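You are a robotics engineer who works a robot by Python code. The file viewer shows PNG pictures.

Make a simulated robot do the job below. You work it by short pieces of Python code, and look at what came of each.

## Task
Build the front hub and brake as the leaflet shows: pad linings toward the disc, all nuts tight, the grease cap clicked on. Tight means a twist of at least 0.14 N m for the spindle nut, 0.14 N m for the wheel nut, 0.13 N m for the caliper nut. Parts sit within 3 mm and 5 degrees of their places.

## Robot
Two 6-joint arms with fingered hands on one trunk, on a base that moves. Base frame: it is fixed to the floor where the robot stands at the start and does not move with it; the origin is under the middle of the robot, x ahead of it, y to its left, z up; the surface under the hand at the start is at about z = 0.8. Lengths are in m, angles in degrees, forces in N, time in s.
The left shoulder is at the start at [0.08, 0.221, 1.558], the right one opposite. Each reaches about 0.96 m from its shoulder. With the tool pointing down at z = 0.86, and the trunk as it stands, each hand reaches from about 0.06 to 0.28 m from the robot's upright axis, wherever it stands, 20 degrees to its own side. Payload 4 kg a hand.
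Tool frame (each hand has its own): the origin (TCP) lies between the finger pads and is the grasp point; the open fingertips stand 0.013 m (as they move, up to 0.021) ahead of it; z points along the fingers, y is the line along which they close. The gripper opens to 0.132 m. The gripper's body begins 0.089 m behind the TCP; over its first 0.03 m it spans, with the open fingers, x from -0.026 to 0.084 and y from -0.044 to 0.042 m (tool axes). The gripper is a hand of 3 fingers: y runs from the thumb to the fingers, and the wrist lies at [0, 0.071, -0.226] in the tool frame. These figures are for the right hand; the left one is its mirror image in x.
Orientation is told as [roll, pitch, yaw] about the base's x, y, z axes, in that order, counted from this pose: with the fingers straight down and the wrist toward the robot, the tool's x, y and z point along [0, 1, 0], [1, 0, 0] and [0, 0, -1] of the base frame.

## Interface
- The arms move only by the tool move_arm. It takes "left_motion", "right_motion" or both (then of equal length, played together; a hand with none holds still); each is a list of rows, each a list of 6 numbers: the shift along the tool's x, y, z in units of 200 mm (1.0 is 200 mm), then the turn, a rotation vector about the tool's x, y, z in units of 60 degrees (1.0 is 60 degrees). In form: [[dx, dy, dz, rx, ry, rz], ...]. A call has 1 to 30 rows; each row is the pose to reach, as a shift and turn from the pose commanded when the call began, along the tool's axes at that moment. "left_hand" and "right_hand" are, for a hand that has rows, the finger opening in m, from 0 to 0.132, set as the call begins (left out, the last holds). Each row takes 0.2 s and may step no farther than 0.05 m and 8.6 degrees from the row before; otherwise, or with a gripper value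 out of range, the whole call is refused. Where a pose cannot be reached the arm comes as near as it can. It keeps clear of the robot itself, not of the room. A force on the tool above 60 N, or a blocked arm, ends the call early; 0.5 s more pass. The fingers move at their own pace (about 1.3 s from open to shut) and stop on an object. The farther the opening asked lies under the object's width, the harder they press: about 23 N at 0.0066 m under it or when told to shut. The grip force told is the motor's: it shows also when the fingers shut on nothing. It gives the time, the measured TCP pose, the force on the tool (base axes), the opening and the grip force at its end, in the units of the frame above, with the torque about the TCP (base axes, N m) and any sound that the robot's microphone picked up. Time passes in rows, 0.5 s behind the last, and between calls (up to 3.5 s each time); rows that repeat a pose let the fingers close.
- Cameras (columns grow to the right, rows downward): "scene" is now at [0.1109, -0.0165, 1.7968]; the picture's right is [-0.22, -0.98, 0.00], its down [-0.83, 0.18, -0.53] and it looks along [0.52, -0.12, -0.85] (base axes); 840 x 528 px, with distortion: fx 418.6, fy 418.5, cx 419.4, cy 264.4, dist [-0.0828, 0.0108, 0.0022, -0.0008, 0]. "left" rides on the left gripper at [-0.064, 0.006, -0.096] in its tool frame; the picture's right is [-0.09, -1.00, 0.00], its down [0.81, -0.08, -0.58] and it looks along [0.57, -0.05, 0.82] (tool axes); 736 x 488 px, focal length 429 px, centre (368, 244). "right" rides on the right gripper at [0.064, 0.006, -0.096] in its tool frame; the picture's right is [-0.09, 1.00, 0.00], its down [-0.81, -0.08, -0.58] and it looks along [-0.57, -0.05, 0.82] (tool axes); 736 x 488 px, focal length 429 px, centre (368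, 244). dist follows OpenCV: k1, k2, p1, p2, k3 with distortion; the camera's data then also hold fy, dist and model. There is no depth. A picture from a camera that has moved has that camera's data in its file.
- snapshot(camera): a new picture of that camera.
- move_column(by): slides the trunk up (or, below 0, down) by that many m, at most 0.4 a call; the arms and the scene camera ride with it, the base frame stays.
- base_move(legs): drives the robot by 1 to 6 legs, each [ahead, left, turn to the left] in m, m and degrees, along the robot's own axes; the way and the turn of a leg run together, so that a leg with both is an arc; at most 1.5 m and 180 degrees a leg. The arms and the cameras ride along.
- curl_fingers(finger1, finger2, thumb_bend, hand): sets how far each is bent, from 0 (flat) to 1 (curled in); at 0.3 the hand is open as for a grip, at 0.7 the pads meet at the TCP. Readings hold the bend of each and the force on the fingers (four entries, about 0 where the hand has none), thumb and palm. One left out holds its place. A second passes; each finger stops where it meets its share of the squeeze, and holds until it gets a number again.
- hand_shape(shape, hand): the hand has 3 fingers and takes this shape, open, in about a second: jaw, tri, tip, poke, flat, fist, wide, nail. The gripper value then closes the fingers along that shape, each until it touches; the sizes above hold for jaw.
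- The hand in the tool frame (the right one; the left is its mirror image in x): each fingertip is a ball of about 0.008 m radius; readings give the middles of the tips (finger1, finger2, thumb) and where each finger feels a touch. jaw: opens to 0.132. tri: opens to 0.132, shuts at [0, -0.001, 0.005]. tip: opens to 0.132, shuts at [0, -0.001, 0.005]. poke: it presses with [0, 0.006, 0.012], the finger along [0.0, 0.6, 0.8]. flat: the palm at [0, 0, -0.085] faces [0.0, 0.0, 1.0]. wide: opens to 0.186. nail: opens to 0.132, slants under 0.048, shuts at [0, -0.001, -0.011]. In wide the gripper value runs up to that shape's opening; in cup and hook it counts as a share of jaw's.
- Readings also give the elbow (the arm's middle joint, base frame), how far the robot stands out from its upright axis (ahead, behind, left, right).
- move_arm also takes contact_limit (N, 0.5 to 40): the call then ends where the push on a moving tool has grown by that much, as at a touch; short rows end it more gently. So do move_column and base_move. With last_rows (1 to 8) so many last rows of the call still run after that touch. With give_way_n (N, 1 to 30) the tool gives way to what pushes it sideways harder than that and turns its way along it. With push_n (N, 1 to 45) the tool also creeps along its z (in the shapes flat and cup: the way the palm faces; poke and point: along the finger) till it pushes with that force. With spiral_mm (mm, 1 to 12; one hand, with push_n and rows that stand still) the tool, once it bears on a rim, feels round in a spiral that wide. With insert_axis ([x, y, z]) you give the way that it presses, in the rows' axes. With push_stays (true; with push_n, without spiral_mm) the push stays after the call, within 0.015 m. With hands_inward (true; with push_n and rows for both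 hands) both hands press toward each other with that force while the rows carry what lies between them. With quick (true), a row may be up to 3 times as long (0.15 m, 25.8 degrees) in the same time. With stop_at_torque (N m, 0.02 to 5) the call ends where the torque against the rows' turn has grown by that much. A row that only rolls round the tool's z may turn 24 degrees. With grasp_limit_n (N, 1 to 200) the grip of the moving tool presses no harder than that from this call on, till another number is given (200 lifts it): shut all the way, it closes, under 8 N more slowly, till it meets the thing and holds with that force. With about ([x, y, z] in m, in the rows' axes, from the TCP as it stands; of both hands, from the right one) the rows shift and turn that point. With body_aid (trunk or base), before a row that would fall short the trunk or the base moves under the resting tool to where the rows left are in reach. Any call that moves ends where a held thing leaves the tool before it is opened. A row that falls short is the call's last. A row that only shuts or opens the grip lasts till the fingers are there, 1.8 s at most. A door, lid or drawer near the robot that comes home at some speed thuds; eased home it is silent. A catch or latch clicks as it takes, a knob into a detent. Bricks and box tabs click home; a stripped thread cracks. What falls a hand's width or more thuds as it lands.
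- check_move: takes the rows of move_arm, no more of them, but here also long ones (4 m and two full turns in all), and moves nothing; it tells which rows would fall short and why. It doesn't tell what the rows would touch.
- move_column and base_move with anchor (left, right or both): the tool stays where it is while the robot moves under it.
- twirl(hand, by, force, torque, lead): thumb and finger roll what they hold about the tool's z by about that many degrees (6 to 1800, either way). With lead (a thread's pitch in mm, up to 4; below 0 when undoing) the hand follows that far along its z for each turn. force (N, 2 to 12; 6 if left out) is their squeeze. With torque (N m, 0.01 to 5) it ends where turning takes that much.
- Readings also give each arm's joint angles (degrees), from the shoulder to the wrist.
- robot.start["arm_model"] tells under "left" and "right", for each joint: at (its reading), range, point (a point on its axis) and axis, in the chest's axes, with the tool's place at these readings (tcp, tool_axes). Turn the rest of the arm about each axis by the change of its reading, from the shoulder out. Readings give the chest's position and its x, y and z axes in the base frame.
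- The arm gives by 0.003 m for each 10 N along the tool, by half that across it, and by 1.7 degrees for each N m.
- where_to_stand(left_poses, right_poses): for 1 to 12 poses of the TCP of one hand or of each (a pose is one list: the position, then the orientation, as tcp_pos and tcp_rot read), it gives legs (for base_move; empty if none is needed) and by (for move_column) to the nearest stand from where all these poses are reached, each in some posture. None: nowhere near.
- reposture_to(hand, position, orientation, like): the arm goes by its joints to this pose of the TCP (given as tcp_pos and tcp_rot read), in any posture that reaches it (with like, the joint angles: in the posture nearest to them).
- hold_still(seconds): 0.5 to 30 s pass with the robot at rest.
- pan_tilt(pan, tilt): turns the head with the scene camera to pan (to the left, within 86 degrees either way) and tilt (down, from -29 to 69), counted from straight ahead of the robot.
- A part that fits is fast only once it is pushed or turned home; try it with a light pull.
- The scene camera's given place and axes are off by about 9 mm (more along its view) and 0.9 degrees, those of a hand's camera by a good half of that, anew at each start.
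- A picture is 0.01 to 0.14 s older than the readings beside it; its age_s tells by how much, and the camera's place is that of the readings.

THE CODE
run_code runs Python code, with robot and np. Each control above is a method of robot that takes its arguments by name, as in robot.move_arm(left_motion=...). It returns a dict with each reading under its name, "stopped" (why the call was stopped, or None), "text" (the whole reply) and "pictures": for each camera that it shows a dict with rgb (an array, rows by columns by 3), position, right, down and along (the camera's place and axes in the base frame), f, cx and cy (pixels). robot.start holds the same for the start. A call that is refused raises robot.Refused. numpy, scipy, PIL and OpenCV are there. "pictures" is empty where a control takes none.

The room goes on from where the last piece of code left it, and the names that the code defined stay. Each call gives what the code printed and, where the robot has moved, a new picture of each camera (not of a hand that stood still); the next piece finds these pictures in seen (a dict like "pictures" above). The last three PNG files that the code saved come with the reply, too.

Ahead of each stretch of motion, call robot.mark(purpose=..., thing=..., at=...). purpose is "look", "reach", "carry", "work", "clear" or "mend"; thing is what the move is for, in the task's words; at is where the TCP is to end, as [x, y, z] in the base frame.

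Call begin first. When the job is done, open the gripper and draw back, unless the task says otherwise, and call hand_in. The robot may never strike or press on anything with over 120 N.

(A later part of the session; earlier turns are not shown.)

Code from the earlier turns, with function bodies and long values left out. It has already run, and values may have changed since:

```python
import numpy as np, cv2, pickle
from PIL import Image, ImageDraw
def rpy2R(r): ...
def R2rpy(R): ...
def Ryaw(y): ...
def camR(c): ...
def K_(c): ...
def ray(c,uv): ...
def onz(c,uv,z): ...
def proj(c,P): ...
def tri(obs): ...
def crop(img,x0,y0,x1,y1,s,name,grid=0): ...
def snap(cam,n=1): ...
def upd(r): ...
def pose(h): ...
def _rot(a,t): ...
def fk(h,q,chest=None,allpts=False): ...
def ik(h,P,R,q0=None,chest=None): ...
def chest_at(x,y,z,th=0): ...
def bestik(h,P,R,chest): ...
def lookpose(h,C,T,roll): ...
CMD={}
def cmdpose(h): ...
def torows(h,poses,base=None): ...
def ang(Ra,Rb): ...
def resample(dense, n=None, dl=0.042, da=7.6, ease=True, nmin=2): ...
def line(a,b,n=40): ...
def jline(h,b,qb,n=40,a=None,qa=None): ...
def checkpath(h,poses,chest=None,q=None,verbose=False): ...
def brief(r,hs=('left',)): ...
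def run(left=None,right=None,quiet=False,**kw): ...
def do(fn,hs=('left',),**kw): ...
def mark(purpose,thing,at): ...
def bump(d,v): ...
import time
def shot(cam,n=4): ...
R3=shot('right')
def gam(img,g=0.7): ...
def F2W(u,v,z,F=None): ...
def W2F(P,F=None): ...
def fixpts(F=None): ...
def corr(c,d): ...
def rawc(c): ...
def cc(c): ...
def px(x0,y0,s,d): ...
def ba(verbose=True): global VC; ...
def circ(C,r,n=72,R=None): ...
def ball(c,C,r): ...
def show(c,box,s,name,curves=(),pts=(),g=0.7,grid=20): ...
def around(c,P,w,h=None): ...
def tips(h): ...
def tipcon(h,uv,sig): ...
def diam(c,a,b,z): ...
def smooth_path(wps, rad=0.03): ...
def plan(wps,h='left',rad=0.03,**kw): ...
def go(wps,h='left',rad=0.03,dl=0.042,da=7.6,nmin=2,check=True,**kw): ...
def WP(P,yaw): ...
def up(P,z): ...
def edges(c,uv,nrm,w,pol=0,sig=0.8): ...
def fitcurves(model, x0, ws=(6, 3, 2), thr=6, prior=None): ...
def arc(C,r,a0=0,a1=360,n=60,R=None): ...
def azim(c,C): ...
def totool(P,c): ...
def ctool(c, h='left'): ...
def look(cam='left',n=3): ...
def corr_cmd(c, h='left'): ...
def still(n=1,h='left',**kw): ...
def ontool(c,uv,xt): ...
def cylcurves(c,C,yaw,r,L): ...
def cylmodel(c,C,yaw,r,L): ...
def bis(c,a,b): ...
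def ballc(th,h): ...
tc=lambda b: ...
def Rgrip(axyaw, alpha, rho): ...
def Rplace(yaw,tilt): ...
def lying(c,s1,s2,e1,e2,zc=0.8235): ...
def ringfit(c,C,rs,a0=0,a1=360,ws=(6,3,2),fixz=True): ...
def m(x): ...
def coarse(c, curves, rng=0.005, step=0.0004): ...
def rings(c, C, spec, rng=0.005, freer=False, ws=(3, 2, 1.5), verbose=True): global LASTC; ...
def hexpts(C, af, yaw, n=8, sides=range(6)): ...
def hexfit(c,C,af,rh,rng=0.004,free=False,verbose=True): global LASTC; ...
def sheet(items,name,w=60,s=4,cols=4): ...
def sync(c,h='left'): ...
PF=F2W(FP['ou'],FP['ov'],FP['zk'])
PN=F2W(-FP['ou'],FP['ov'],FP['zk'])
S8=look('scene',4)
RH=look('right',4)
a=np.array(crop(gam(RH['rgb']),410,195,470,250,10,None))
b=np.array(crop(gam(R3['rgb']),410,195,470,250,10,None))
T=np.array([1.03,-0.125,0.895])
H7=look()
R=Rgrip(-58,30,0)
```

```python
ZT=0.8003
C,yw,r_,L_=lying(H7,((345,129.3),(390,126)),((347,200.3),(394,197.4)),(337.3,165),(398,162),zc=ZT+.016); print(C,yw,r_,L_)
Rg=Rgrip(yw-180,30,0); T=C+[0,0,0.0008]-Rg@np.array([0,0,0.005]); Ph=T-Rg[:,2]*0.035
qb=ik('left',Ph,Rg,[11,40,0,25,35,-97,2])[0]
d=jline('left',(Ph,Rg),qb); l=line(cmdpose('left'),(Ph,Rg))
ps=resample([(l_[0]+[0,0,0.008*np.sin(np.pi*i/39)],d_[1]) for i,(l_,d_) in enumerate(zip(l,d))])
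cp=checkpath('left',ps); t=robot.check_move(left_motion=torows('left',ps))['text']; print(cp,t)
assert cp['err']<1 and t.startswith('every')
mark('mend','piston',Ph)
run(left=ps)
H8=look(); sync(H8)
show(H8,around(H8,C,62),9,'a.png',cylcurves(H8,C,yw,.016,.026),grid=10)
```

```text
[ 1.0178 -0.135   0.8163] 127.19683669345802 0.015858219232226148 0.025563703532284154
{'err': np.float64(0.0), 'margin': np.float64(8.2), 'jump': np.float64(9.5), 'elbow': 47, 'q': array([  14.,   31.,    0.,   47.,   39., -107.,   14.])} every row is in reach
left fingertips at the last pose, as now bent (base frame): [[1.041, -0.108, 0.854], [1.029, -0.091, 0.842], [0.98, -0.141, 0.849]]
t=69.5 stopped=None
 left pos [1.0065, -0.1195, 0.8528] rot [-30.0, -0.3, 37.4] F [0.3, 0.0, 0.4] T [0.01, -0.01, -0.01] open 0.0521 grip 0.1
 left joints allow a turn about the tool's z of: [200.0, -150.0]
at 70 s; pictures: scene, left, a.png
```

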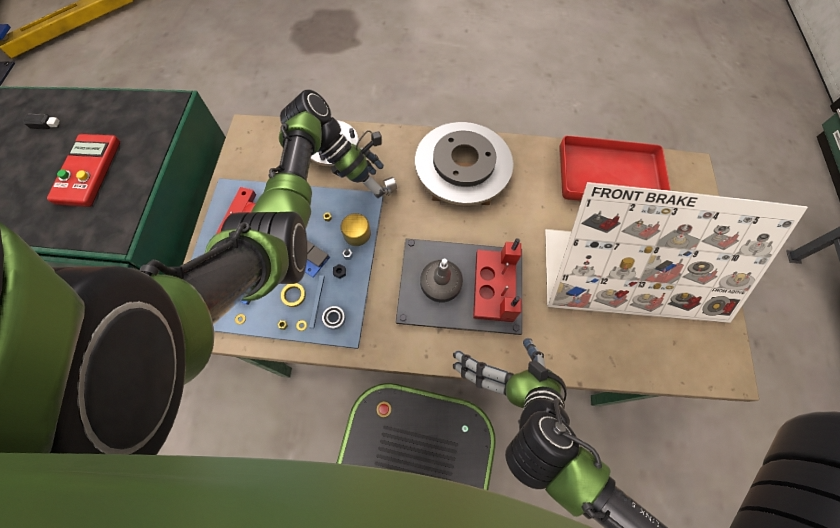

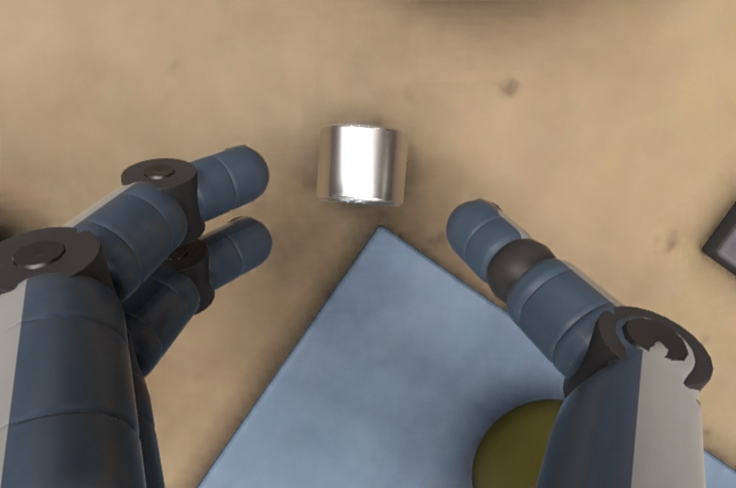

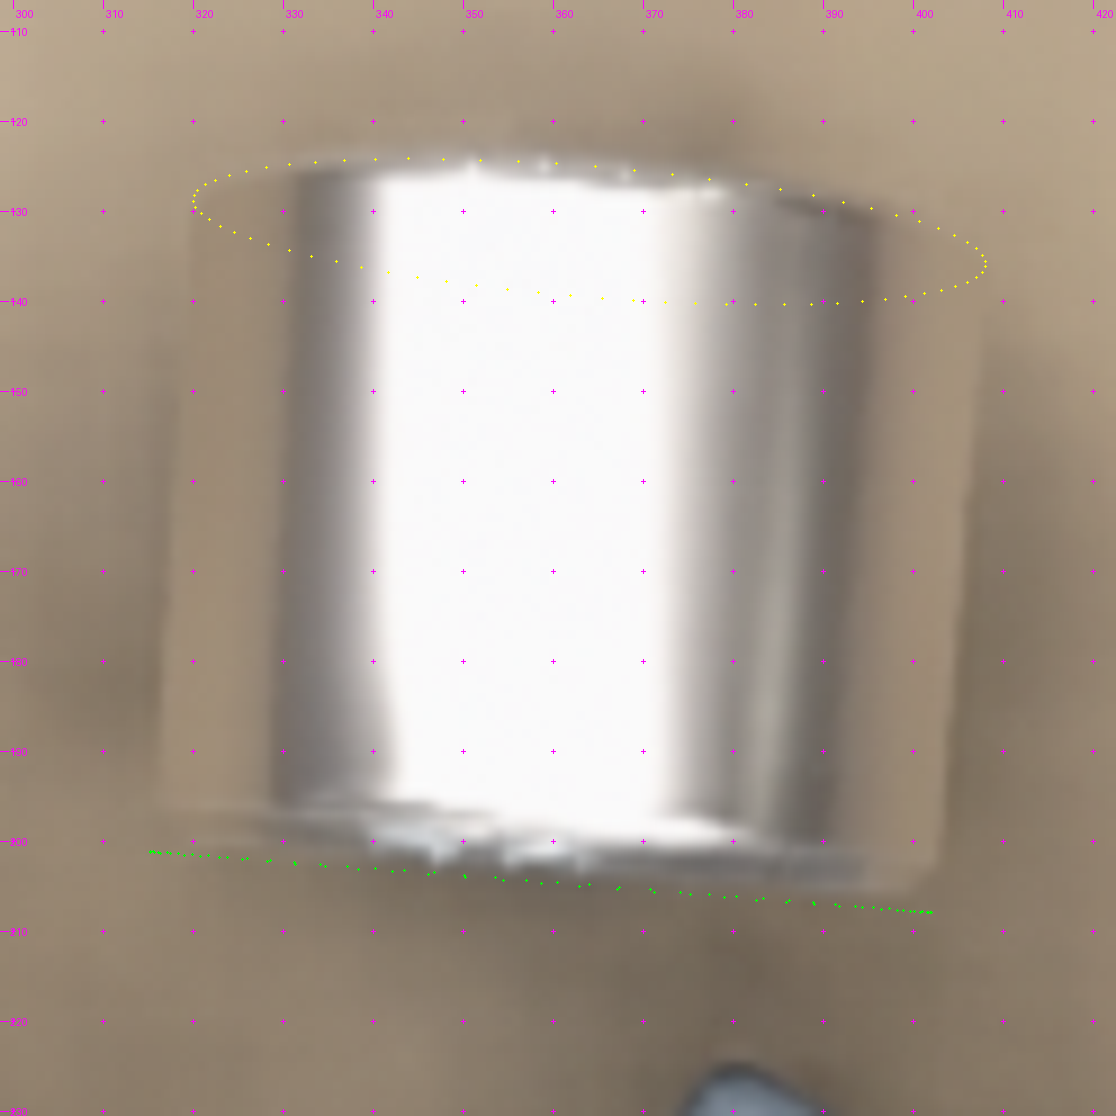

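```python
T=C+[0,0,0.0008]-Rg@np.array([0,0,0.005])
mark('mend','piston',T)
go([(T-Rg[:,2]*0.015,Rg),(T,Rg)],rad=0.01,dl=0.018,nmin=4)
r=still(2,left_hand=0.0,grasp_limit_n=20); print(r['left_fingertips'],r['left_finger forces'])
K1=look()
ct=np.array([0,0,0.005]); p,R=cmdpose('left'); c_=p+R@ct
Rp=Rplace(152,42); Cp=np.array([0.96,-0.172,ZT+0.0205])
qb=ik('left',Cp-Rp@ct,Rp,[14,30,0,38,59,-72,130])[0]
dj=jline('left',(Cp-Rp@ct,Rp),qb,n=60); 
dd=[]
for i,(_,R_) in enumerate(dj):
    s=i/59; dd.append((c_*(1-s)+Cp*s+[0,0,0.010*(1-s)+0.008*np.sin(np.pi*s)]+np.array([0,-0.012,0])*np.sin(np.pi*s)-R_@ct,R_))
ps=[(p+[0,0,0.006],R)]+resample(dd)
cp=checkpath('left',ps); t=robot.check_move(left_motion=torows('left',ps))['text']; print(len(ps),cp,t)
print(min((q+R_@[-.084,0,-.089])[2] for q,R_ in ps))
assert cp['err']<1 and t.startswith('every') and min(r['left_finger forces'][:2])>3
mark('mend','piston',ps[-1][0])
r=run(left=ps)
if not r['stopped']:
    e=ps[-1][0]; K2=look()
    r=run(left=[(e-[0,0,z],Rp) for z in (0.002,0.0035,0.005,0.0065)],contact_limit=2)
    print(r['left_fingertips'],r['left_finger forces'])
    Image.fromarray(np.hstack([np.array(crop(gam(k['rgb']),270,135,450,295,4,None,20)) for k in(K1,K2)])).save('a.png')
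```

```text
t=70.7 stopped=None
 left pos [1.0158, -0.1329, 0.8223] rot [-30.0, 0.4, 36.9] F [-0.6, -0.4, 0.5] T [0.01, 0.01, 0.0] open 0.0521 grip 0.0
 left joints allow a turn about the tool's z of: [190.0, -150.0]
t=72.6 stopped=None
 left pos [1.0158, -0.1321, 0.8203] rot [-30.0, 0.4, 36.9] F [-0.7, 0.4, 0.0] T [0.06, -0.01, -0.01] open 0.0283 grip 20.4
 left_mean force: [0.1, 0.01, -0.08]
 left_touch: [[-0.0109, 0.0169, 0.0066], [0.0107, 0.0153, 0.0036], [-0.0001, -0.0151, 0.0037]]
 right_mean force: [0.08, -0.1, 0.14]
 left joints allow a turn about the tool's z of: [190.0, -150.0]
[[-0.0118, 0.0216, 0.0047], [0.0115, 0.0217, 0.0048], [0.0005, -0.0209, 0.0027]] [8.6, 9.4, 0.1, 0.0, 17.9, 0.0]
20 {'err': np.float64(0.0), 'margin': np.float64(14.4), 'jump': np.float64(9.7), 'elbow': 33, 'q': array([ 13.,  30.,   0.,  38.,  60., -70., 132.])} every row is in reach
left fingertips at the last pose, as now bent (base frame): [[0.946, -0.153, 0.813], [0.938, -0.168, 0.829], [0.98, -0.179, 0.822]]
0.8344486426607309
t=77.0 stopped=None
 left pos [0.9621, -0.1671, 0.8255] rot [42.1, 0.1, 151.6] F [0.1, 0.3, -1.3] T [0.01, -0.02, 0.01] open 0.0282 grip 19.9
 left_touch: [[-0.0111, 0.0159, 0.0054], [0.0115, 0.016, 0.0038], [-0.0005, -0.0153, 0.0048]]
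 left joints allow a turn about the tool's z of: [20.0, -30.0]
t=78.3 stopped=stopped in row 4 (left hand): the force on the tool changed by as much as was asked; the commanded pose now lies on the row's line, as far along as the tool got
 left pos [0.9625, -0.1688, 0.8215] rot [42.1, 0.1, 151.6] F [-0.5, 0.3, -1.1] T [-0.01, 0.03, 0.0] open 0.0285 grip 19.8
 left_touch: [[-0.0118, 0.0152, 0.0062], [0.0111, 0.0157, 0.0047], [0.0, -0.0149, 0.0036]]
 left joints allow a turn about the tool's z of: [10.0, -30.0]
 stopped in row 4 (left hand): the force on the tool changed by as much as was asked; the commanded pose now lies on the row's line, as far along as the tool got
[[-0.0123, 0.0201, 0.0048], [0.0115, 0.0217, 0.0048], [0.0005, -0.0209, 0.0027]] [9.7, 8.8, 0.0, 0.0, 18.7, 0.1]
at 78 s; pictures: scene, left, a.png
```

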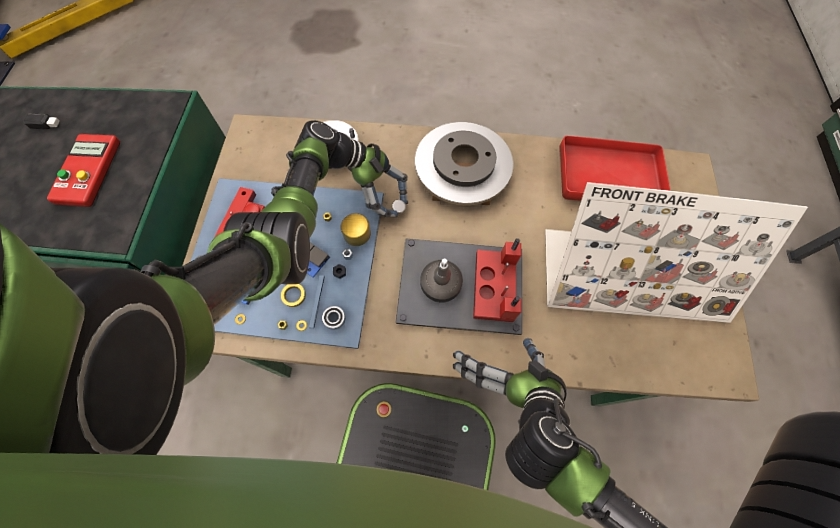

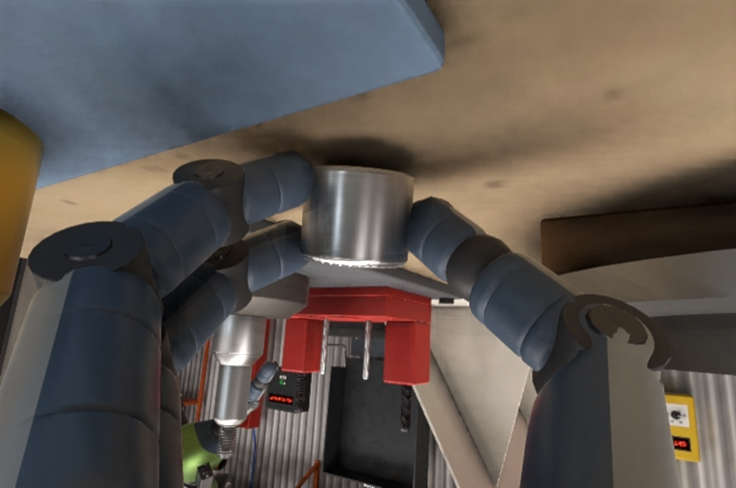

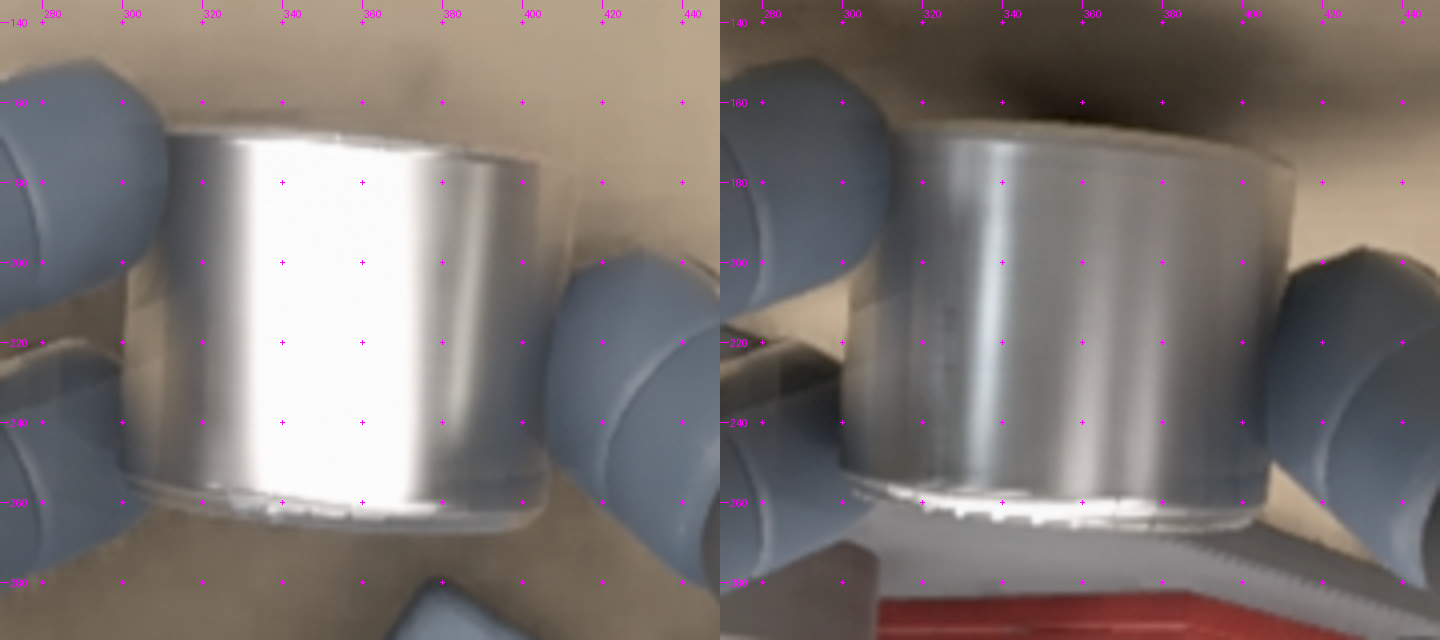

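```python
r=still(2,left_hand=0.048)
p,R=cmdpose('left')
T=np.array([0.961,-0.170,0.858])
mark('mend','piston',T)
go([(p-R[:,2]*0.025+[0,0,0.012],R),(T+[0,0.010,0.004],Rplace(125,20)),WP(T,95)],rad=0.02)
H6=look(); sync(H6)
specP=[(.0156,-.0008,100,260),(.016,-.0248,-50,50)]
x=rings(H6,[.961,-.171,ZT+.026],specP,rng=.007); show(H6,around(H6,x,80),6,'a.png',LASTC)
```

```text
t=79.6 stopped=None
 left pos [0.9621, -0.1678, 0.8224] rot [42.1, 0.2, 151.6] F [0.1, -0.4, -0.4] T [0.03, -0.02, 0.0] open 0.0479 grip 0.1
 left_mean force: [0.05, 0.12, -0.14]
 right_mean force: [-0.14, 0.03, -0.04]
 left joints allow a turn about the tool's z of: [10.0, -30.0]
t=82.4 stopped=None
 left pos [0.9609, -0.169, 0.8579] rot [0.2, -0.1, 95.4] F [0.6, 0.0, 0.1] T [0.01, -0.04, -0.02] open 0.0484 grip 0.0
 left joints allow a turn about the tool's z of: [50.0, -70.0]
rings [ 0.9593 -0.1711  0.8263] [] inl 63/120 med 0.31
at 82 s; pictures: scene, left, a.png
```

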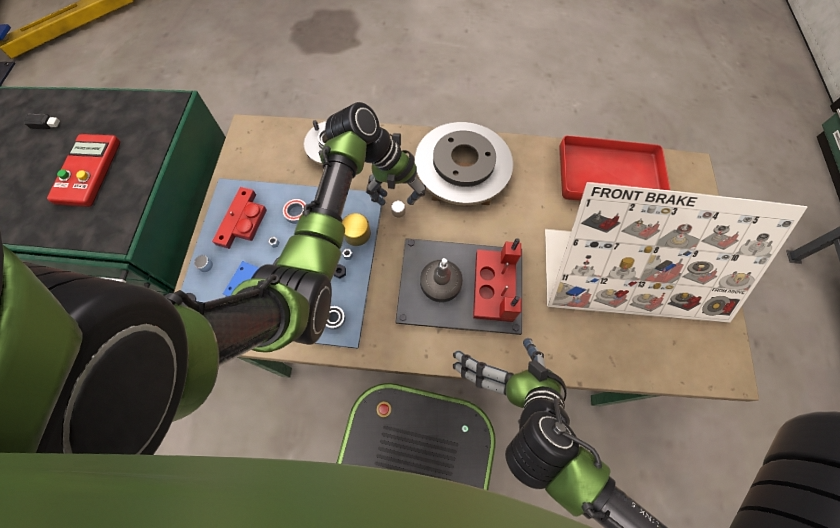

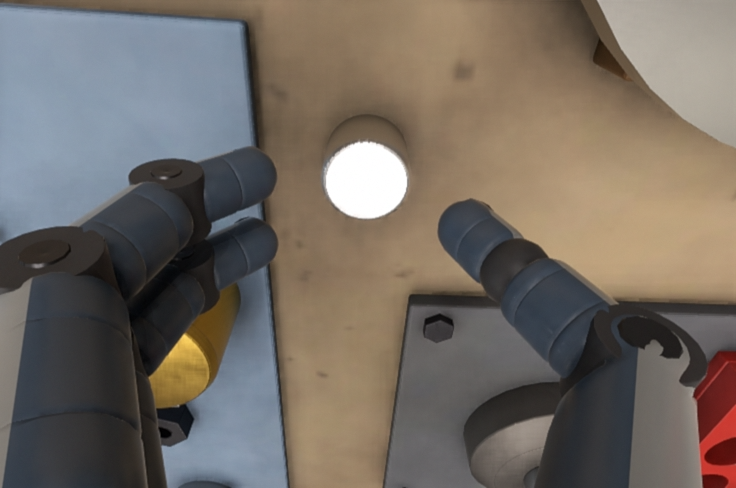

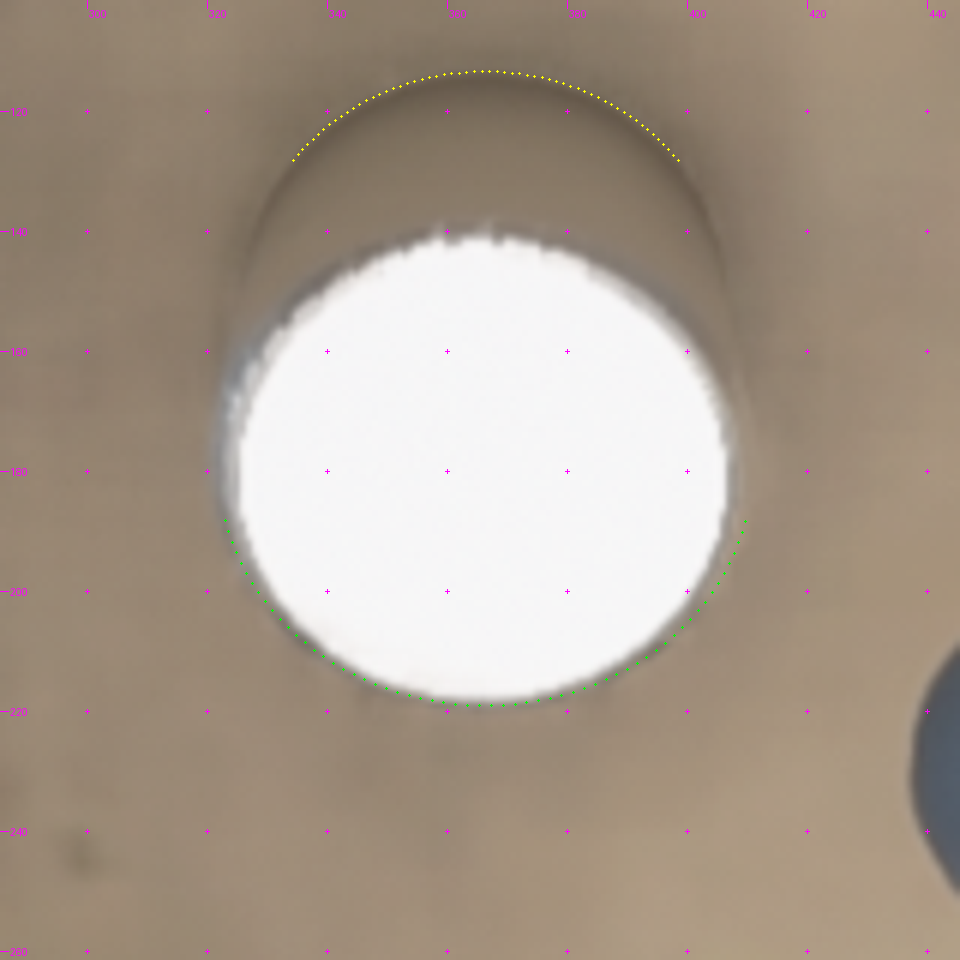

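```python
Rt=Ryaw(95); T=up(x-Rt@np.array([0,0.002,0]),0.819)
mark('reach','piston',T)
go([(up(T,0.842),Rt),(T,Rt)],rad=0.01,dl=0.02,nmin=4,left_hand=0.044)
r=still(2,left_hand=0.0,grasp_limit_n=20); print(r['left_fingertips'],r['left_finger forces'])
K1=look(n=1)
mark('carry','piston',T+[0,0,.008])
r=run(left=[(T+[0,0,.004],Rt),(T+[0,0,.008],Rt)]); print(r['left_fingertips'],r['left_finger forces'])
K2=look(n=1); time.sleep(1.5); K3=look(n=1)
Image.fromarray(np.hstack([np.array(crop(gam(k['rgb']),270,135,450,335,3,None,20)) for k in(K1,K2,K3)])).save('a.png')
```

```text
t=83.6 stopped=None
 left pos [0.9591, -0.1741, 0.819] rot [0.0, 0.2, 94.9] F [-0.2, -0.3, 1.1] T [0.02, 0.0, -0.02] open 0.0430 grip 0.1
 left joints allow a turn about the tool's z of: [270.0, -70.0]
t=85.1 stopped=None
 left pos [0.9587, -0.1742, 0.8186] rot [0.1, 0.1, 94.8] F [0.1, -0.1, 0.2] T [-0.02, 0.01, 0.01] open 0.0250 grip 20.1
 left_mean force: [-0.05, 0.2, 0.19]
 left_touch: [[-0.0092, 0.0148, 0.0058], [0.0083, 0.0148, 0.0048], [0.0003, -0.0138, 0.0027]]
 right_mean force: [-0.16, -0.07, -0.18]
 left joints allow a turn about the tool's z of: [270.0, -70.0]
[[-0.0119, 0.02, 0.0049], [0.0119, 0.02, 0.0051], [0.0, -0.0204, 0.002]] [10.3, 8.8, 0.1, 0.0, 18.8, 0.0]
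t=85.9 stopped=None
 left pos [0.9598, -0.1742, 0.826] rot [0.0, 0.1, 94.8] F [0.6, 0.1, -1.2] T [-0.02, 0.02, 0.0] open 0.0250 grip 19.8
 left_touch: [[-0.0088, 0.0149, 0.0049], [0.0075, 0.0155, 0.0049], [0.0004, -0.0136, 0.0029]]
 left joints allow a turn about the tool's z of: [270.0, -70.0]
[[-0.0119, 0.02, 0.0049], [0.0119, 0.02, 0.0051], [0.0, -0.0204, 0.002]] [10.3, 8.8, 0.0, 0.1, 18.7, 0.0]
at 86 s; pictures: scene, left, a.png
```

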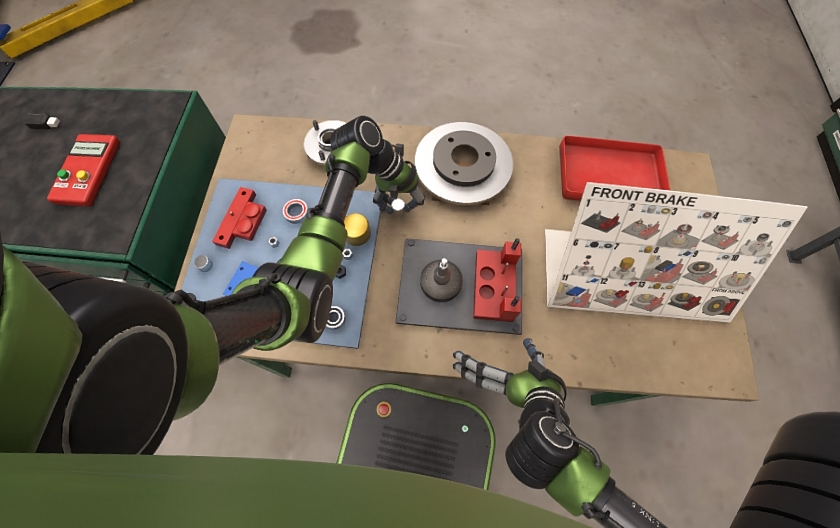

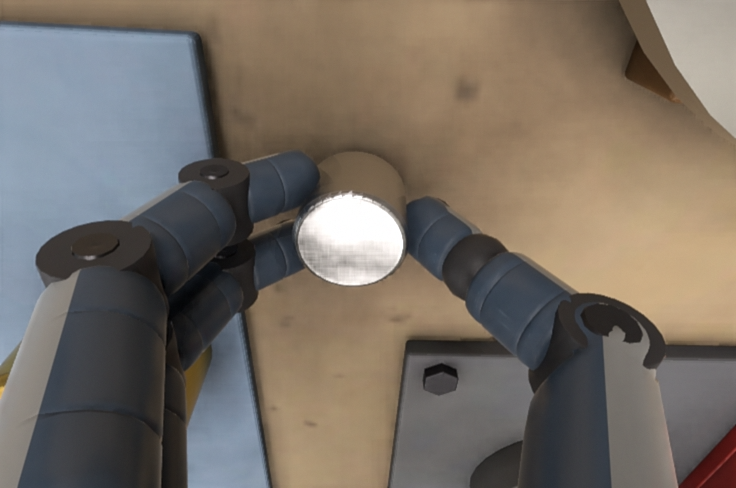

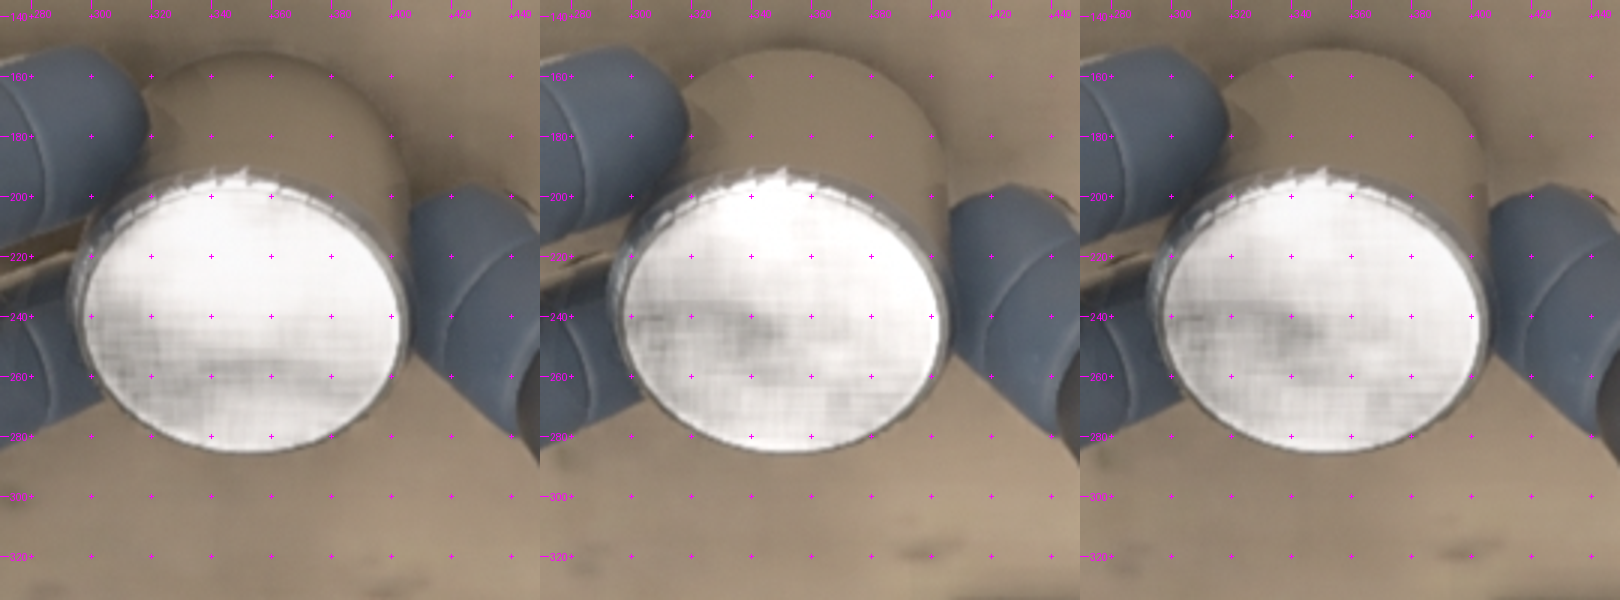

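```python
sync(K3)
p,R=cmdpose('left')
x=rings(K3,p+R@[0,0.002,-0.0075],[(.0147,0,-180,180)],rng=.002); held=totool(x,K3); print(held)
T=up(PF-Ryaw(68)@held,0.834+0.010+0.026-0.0075)
mark('carry','piston',up(T,0.85))
V=T+0.09*Ryaw(68)[:,1]
go([WP(up(p,0.86)+[-0.004,-0.008,0],93),WP(up(V,0.872),70),WP(up(T,0.868),68),WP(T,68)],rad=0.03,dl=0.02,da=5)
c=look(); H1=c; RH=look('right')
p,R=ctool(c); pc=p+R@held
show(c,(200,50,520,330),4.5,'a.png',[circ(pc,.0147),circ(pc-[0,0,.025],.016),circ(PF,.016),circ(PN,.016)])
show(RH,(160,100,400,320),5,'b.png',[circ(pc,.0147),circ(pc-[0,0,.025],.016),circ(PF,.016),circ(PN,.016)])
```

```text
rings [ 0.959  -0.171   0.8339] [] inl 39/60 med 0.41
[ 0.0003  0.002  -0.0075]
t=90.0 stopped=None
 left pos [0.8363, -0.4062, 0.8637] rot [0.0, 0.1, 67.8] F [-0.6, -0.8, -0.7] T [0.03, 0.04, -0.01] open 0.0250 grip 20.3
 left_touch: [[-0.0092, 0.014, 0.0048], [0.0076, 0.0156, 0.0042], [-0.0003, -0.0142, 0.0029]]
 left joints allow a turn about the tool's z of: [40.0, -60.0]
at 90 s; pictures: scene, left, a.png, b.png
```

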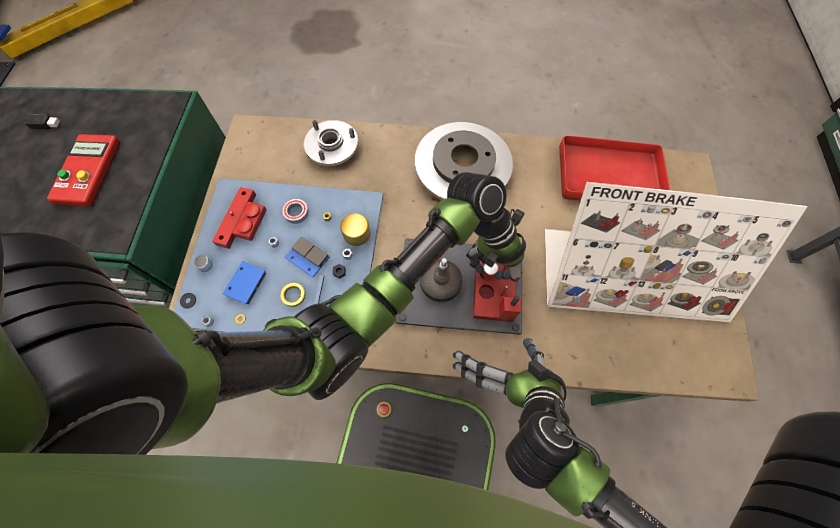

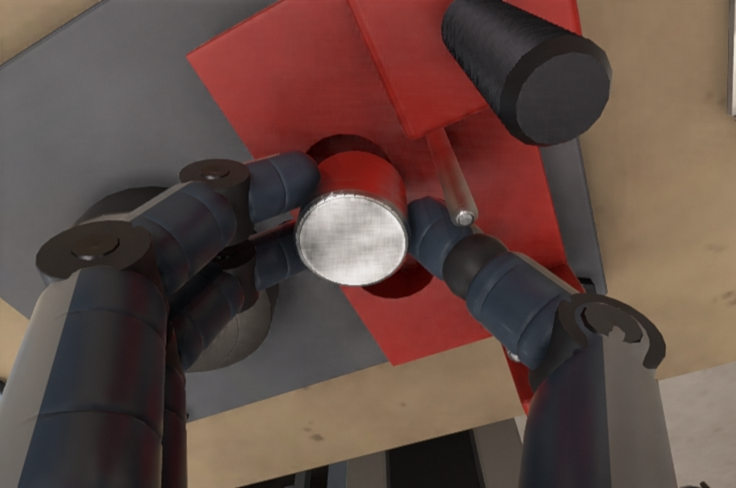

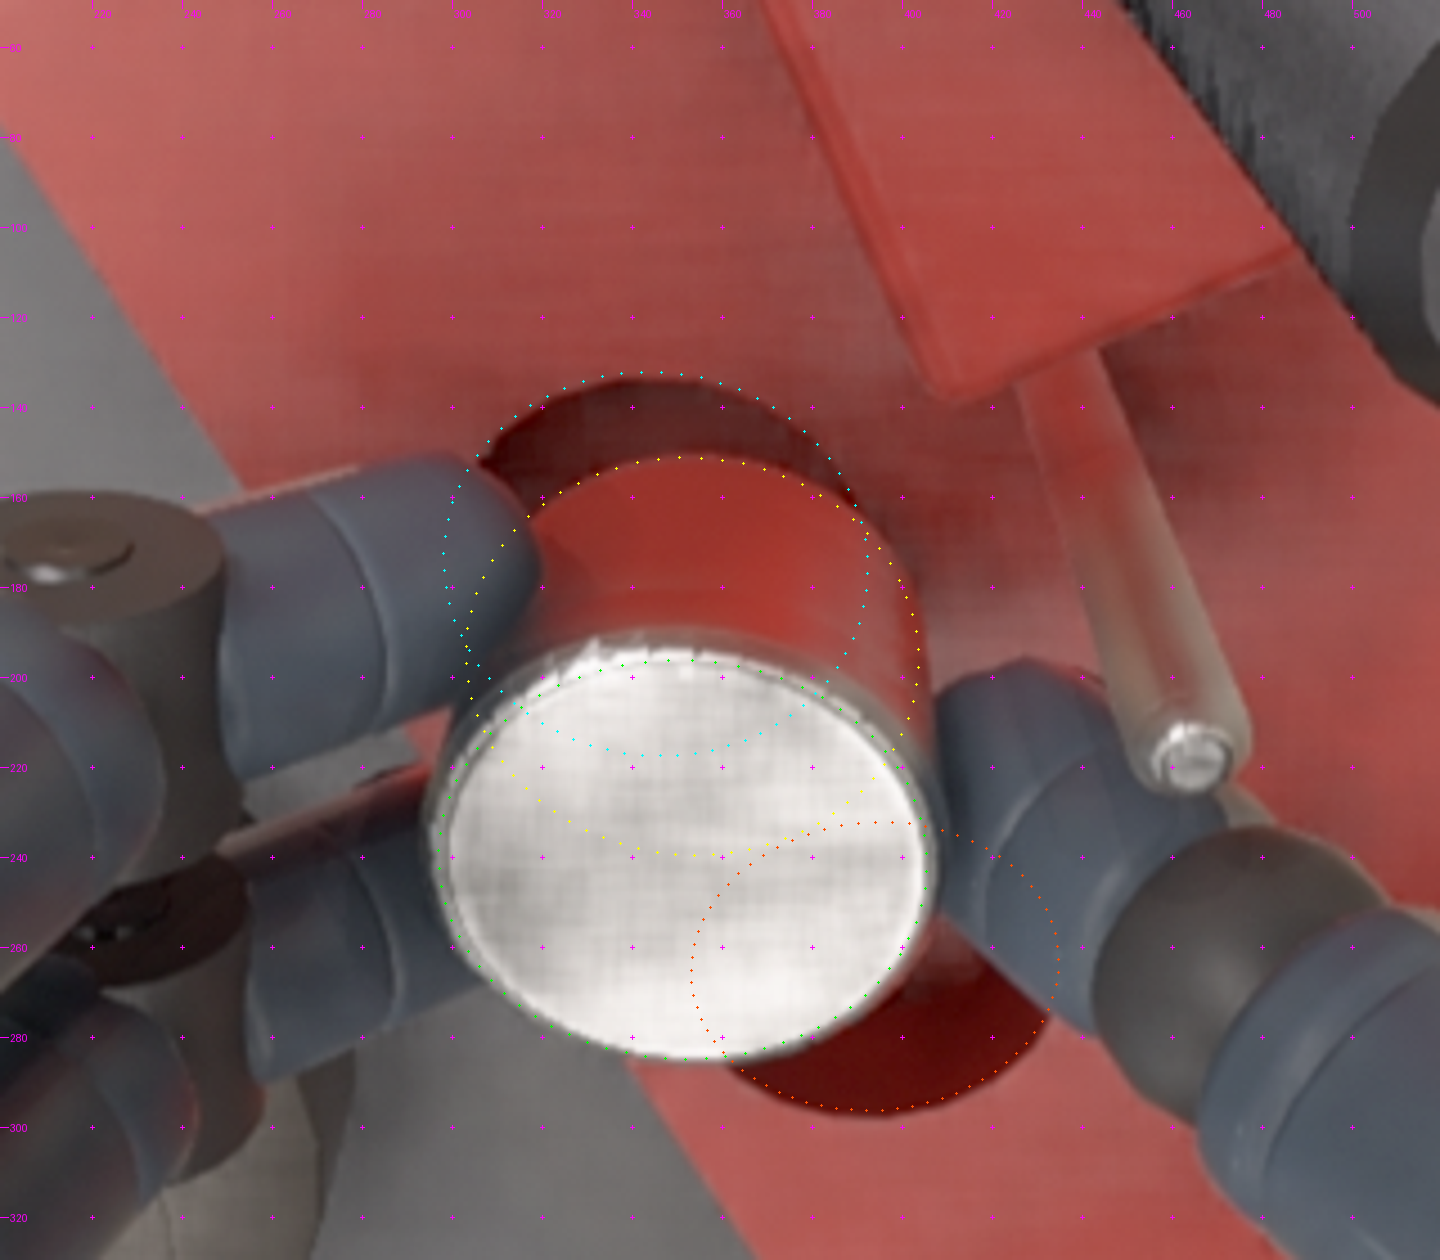

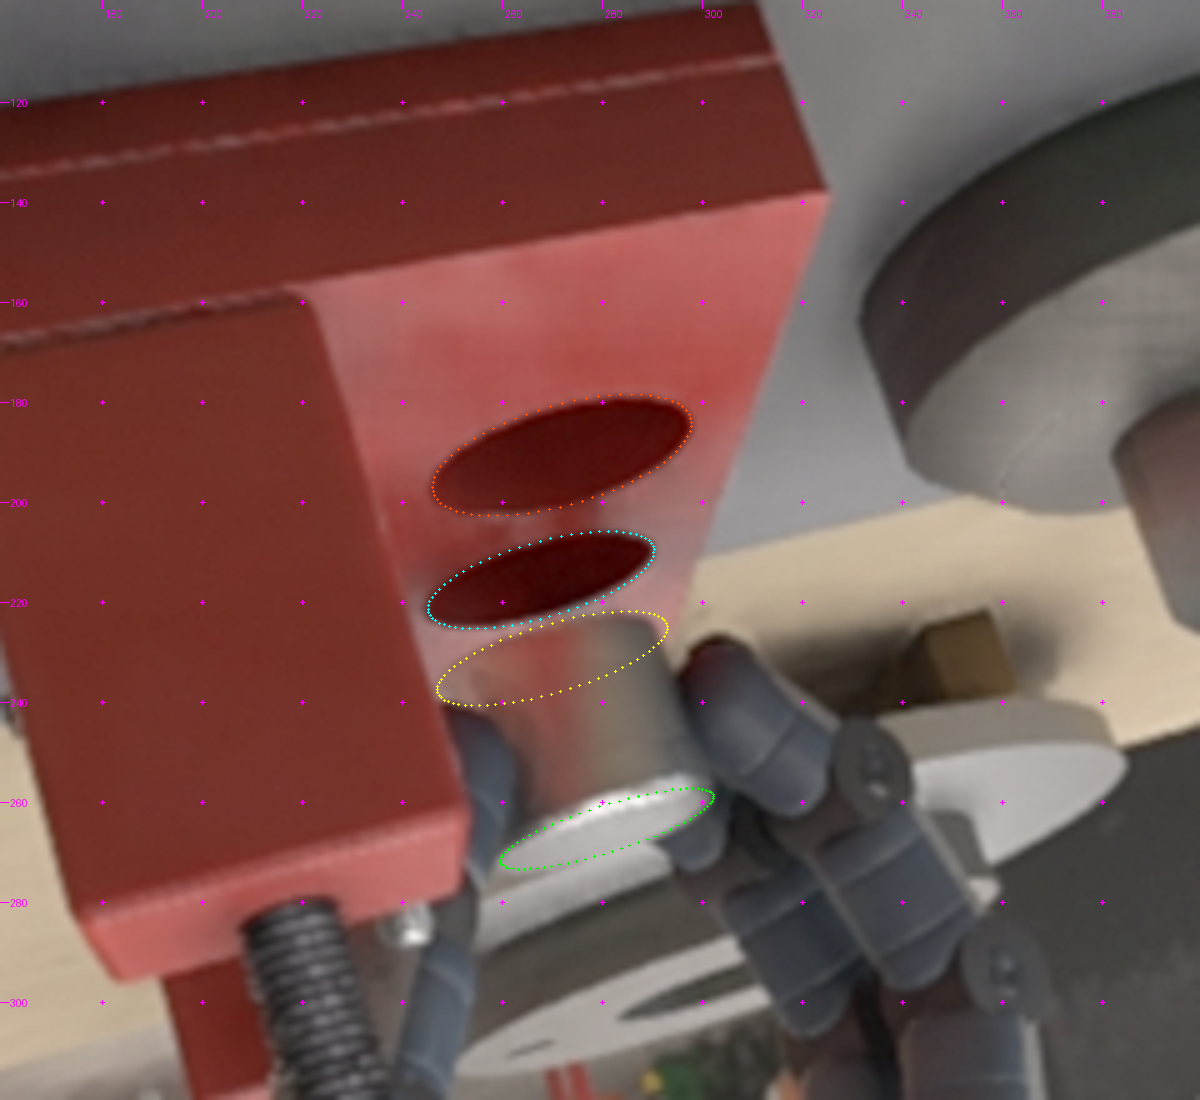

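```python
c=H1; sync(c); p,R=cmdpose('left'); az=azim(c,PF)
def m(x):
    d=np.r_[x[:2],0]; return [(c,arc(PF+d,x[2],az-50,az+45),0),(c,arc(PN+d,x[2],az+125,az+205),0)]
xp,q=fitcurves(m,[0,0,.016],ws=(4,2,1.5));print(xp,q)
def m2(x):
    C=np.r_[x[:2],pc[2]]; return [(c,arc(C,x[2],az+60,az+300),0),(c,arc(C+[x[3],x[4],-.0248],x[5],az-35,az+65),0),(c,arc(C-[0,0,.0012],x[5],az-60,az+20),0)]
xq,q=fitcurves(m2,np.r_[pc[:2],.0145,0,0,.016],ws=(3,2,1.5),prior=[1,1,1,.0005,.0005,.0003]);print(xq,q)
print('offset pocket - piston bottom',(PF[:2]+xp[:2])-(xq[:2]+xq[3:5]))
show(c,(270,110,450,310),6,'a.png',[k[1] for k in m(xp)+m2(xq)])
```

```text
[-0.0007  0.0001  0.0163] inl 112/120 med 0.15
[ 0.8355 -0.4046  0.0144  0.0002 -0.0003  0.0163] inl 149/180 med 0.23
offset pocket - piston bottom [0.0015 0.0031]
at 90 s; pictures: a.png
```

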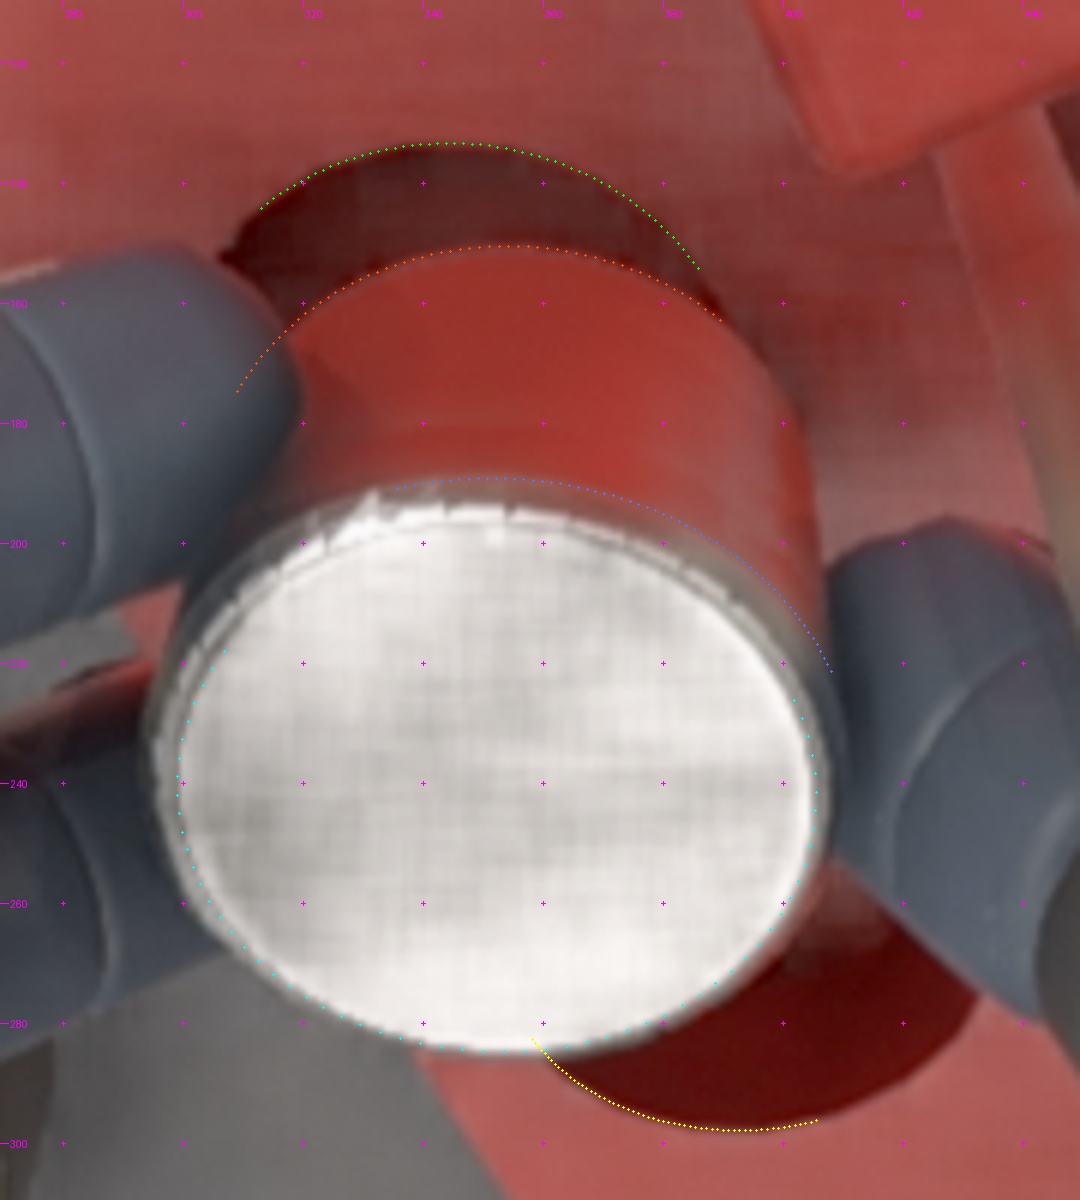

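```python
d=np.r_[(PF[:2]+xp[:2])-(xq[:2]+xq[3:5]),0]; zb=pc[2]-0.026; print(zb)
T=p+d-[0,0,zb-0.836]; Rt=Ryaw(68)
run(left=[(p+d*.8+(T-p-d)*.4,Rt),(p+d+(T-p-d)*.85,Rt),(T,Rt)])
c=look(); sync(c); p,R=cmdpose('left'); pc=p+R@held
xp,q=fitcurves(lambda x:[(c,arc(PN+np.r_[x[:2],0],.0163,az+125,az+205),0),(c,arc(PF+np.r_[x[:2],0],.0163,az-35,az+35),0)],xp[:2],ws=(2,1.5));print(xp,q)
xq,q=fitcurves(m2,np.r_[pc[:2],.0145,0.0002,-0.0003,.0162],ws=(2,1.5),prior=[1,1,1,.0002,.0002,.0002]);print(xq,q)
print('offset',(PF[:2]+xp[:2])-(xq[:2]+xq[3:5]),pc)
show(c,(270,110,450,330),5,'a.png',[circ(PF+np.r_[xp,0],.0163),circ(PN+np.r_[xp,0],.0163)]+[k[1] for k in m2(xq)])
```

```text
0.8451991001331006
t=91.0 stopped=None
 left pos [0.8375, -0.4027, 0.8522] rot [0.2, 0.1, 67.9] F [0.0, -0.6, -0.6] T [0.03, -0.01, 0.01] open 0.0250 grip 20.4
 left_touch: [[-0.0088, 0.0137, 0.0054], [0.008, 0.0147, 0.0051], [-0.0003, -0.0136, 0.0035]]
 left joints allow a turn about the tool's z of: [50.0, -70.0]
[-0.0005 -0.0001] inl 110/120 med 0.20
[ 0.8371 -0.4007  0.0144 -0.0001 -0.0003  0.0167] inl 130/180 med 0.27
offset [ 0.0002 -0.001 ] [ 0.8377 -0.4006  0.8606]
at 91 s; pictures: scene, left, a.png
```

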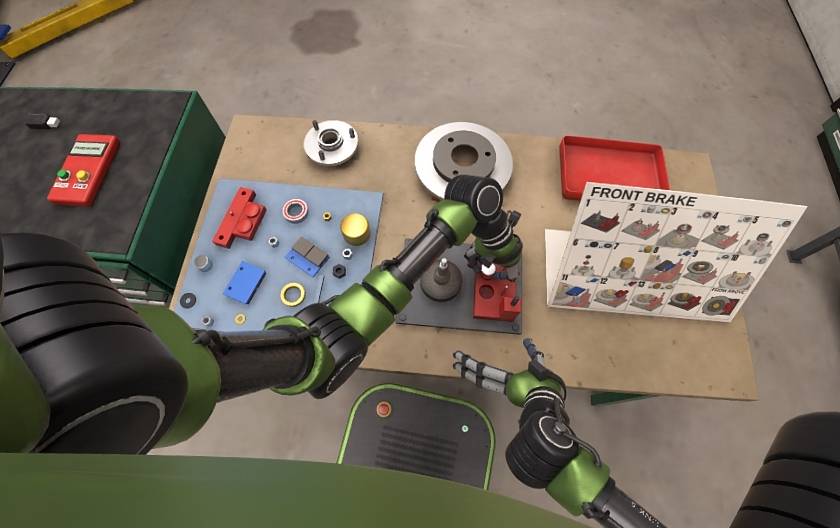

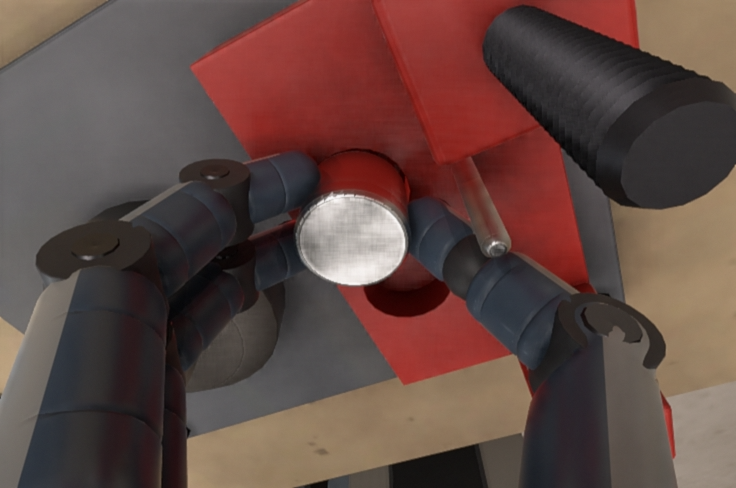

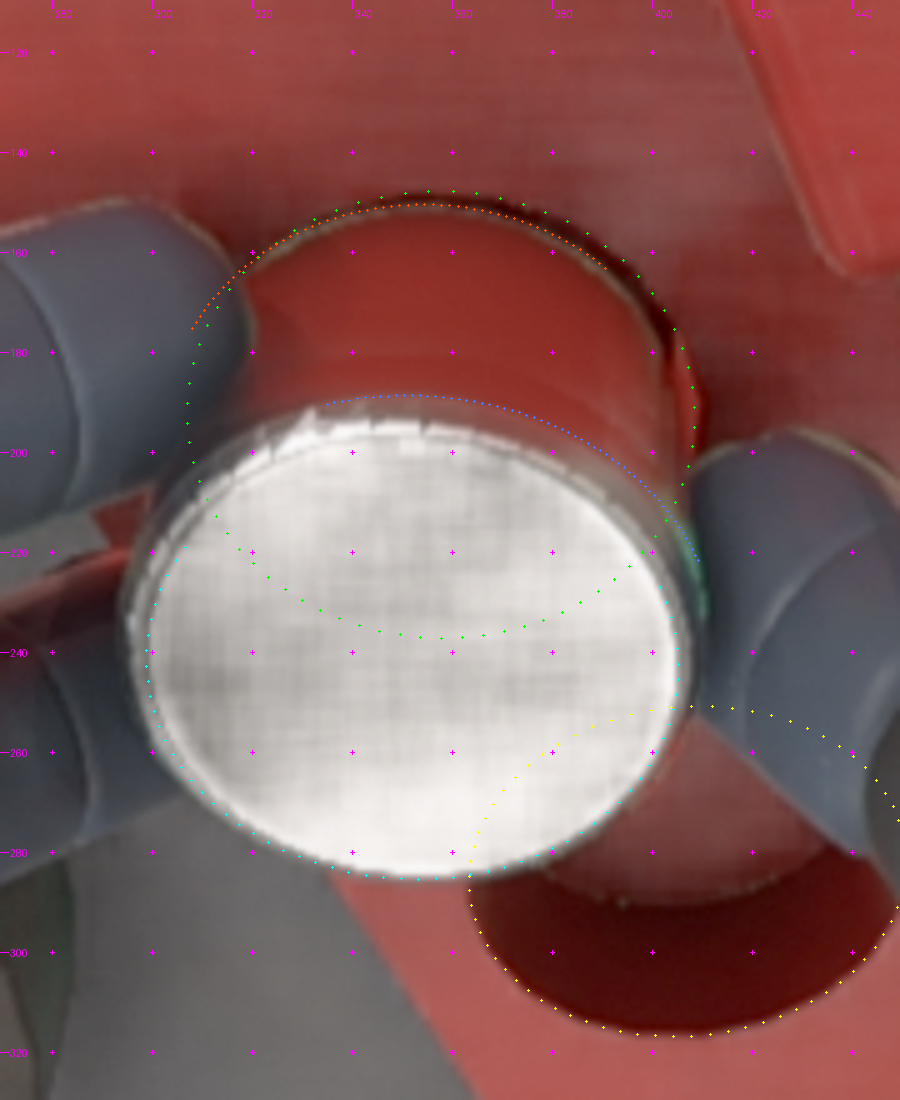

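```python
d=np.array([0.0002,-0.0009,0])
mark('carry','piston',p+d-[0,0,.005])
r=run(left=[(p+d,Rt)]+[(p+d-[0,0,z],Rt) for z in (0.0015,0.003,0.0045,0.006)],contact_limit=5)
RH=look('right'); c=look()
crop(gam(RH['rgb']),200,160,360,300,7,'a.png',20)
```

```text
t=92.6 stopped=stopped in row 5 (left hand): the force on the tool changed by as much as was asked; the commanded pose now lies on the row's line, as far along as the tool got
 left pos [0.8365, -0.4033, 0.8513] rot [0.1, 0.1, 67.9] F [-1.5, 0.2, -0.1] T [0.01, -0.01, 0.0] open 0.0248 grip 19.9
 left_touch: [[-0.0087, 0.0142, 0.0056], [0.0079, 0.0151, 0.005], [-0.0004, -0.0145, 0.003]]
 left joints allow a turn about the tool's z of: [50.0, -70.0]
 stopped in row 5 (left hand): the force on the tool changed by as much as was asked; the commanded pose now lies on the row's line, as far along as the tool got
at 93 s; pictures: scene, a.png
```

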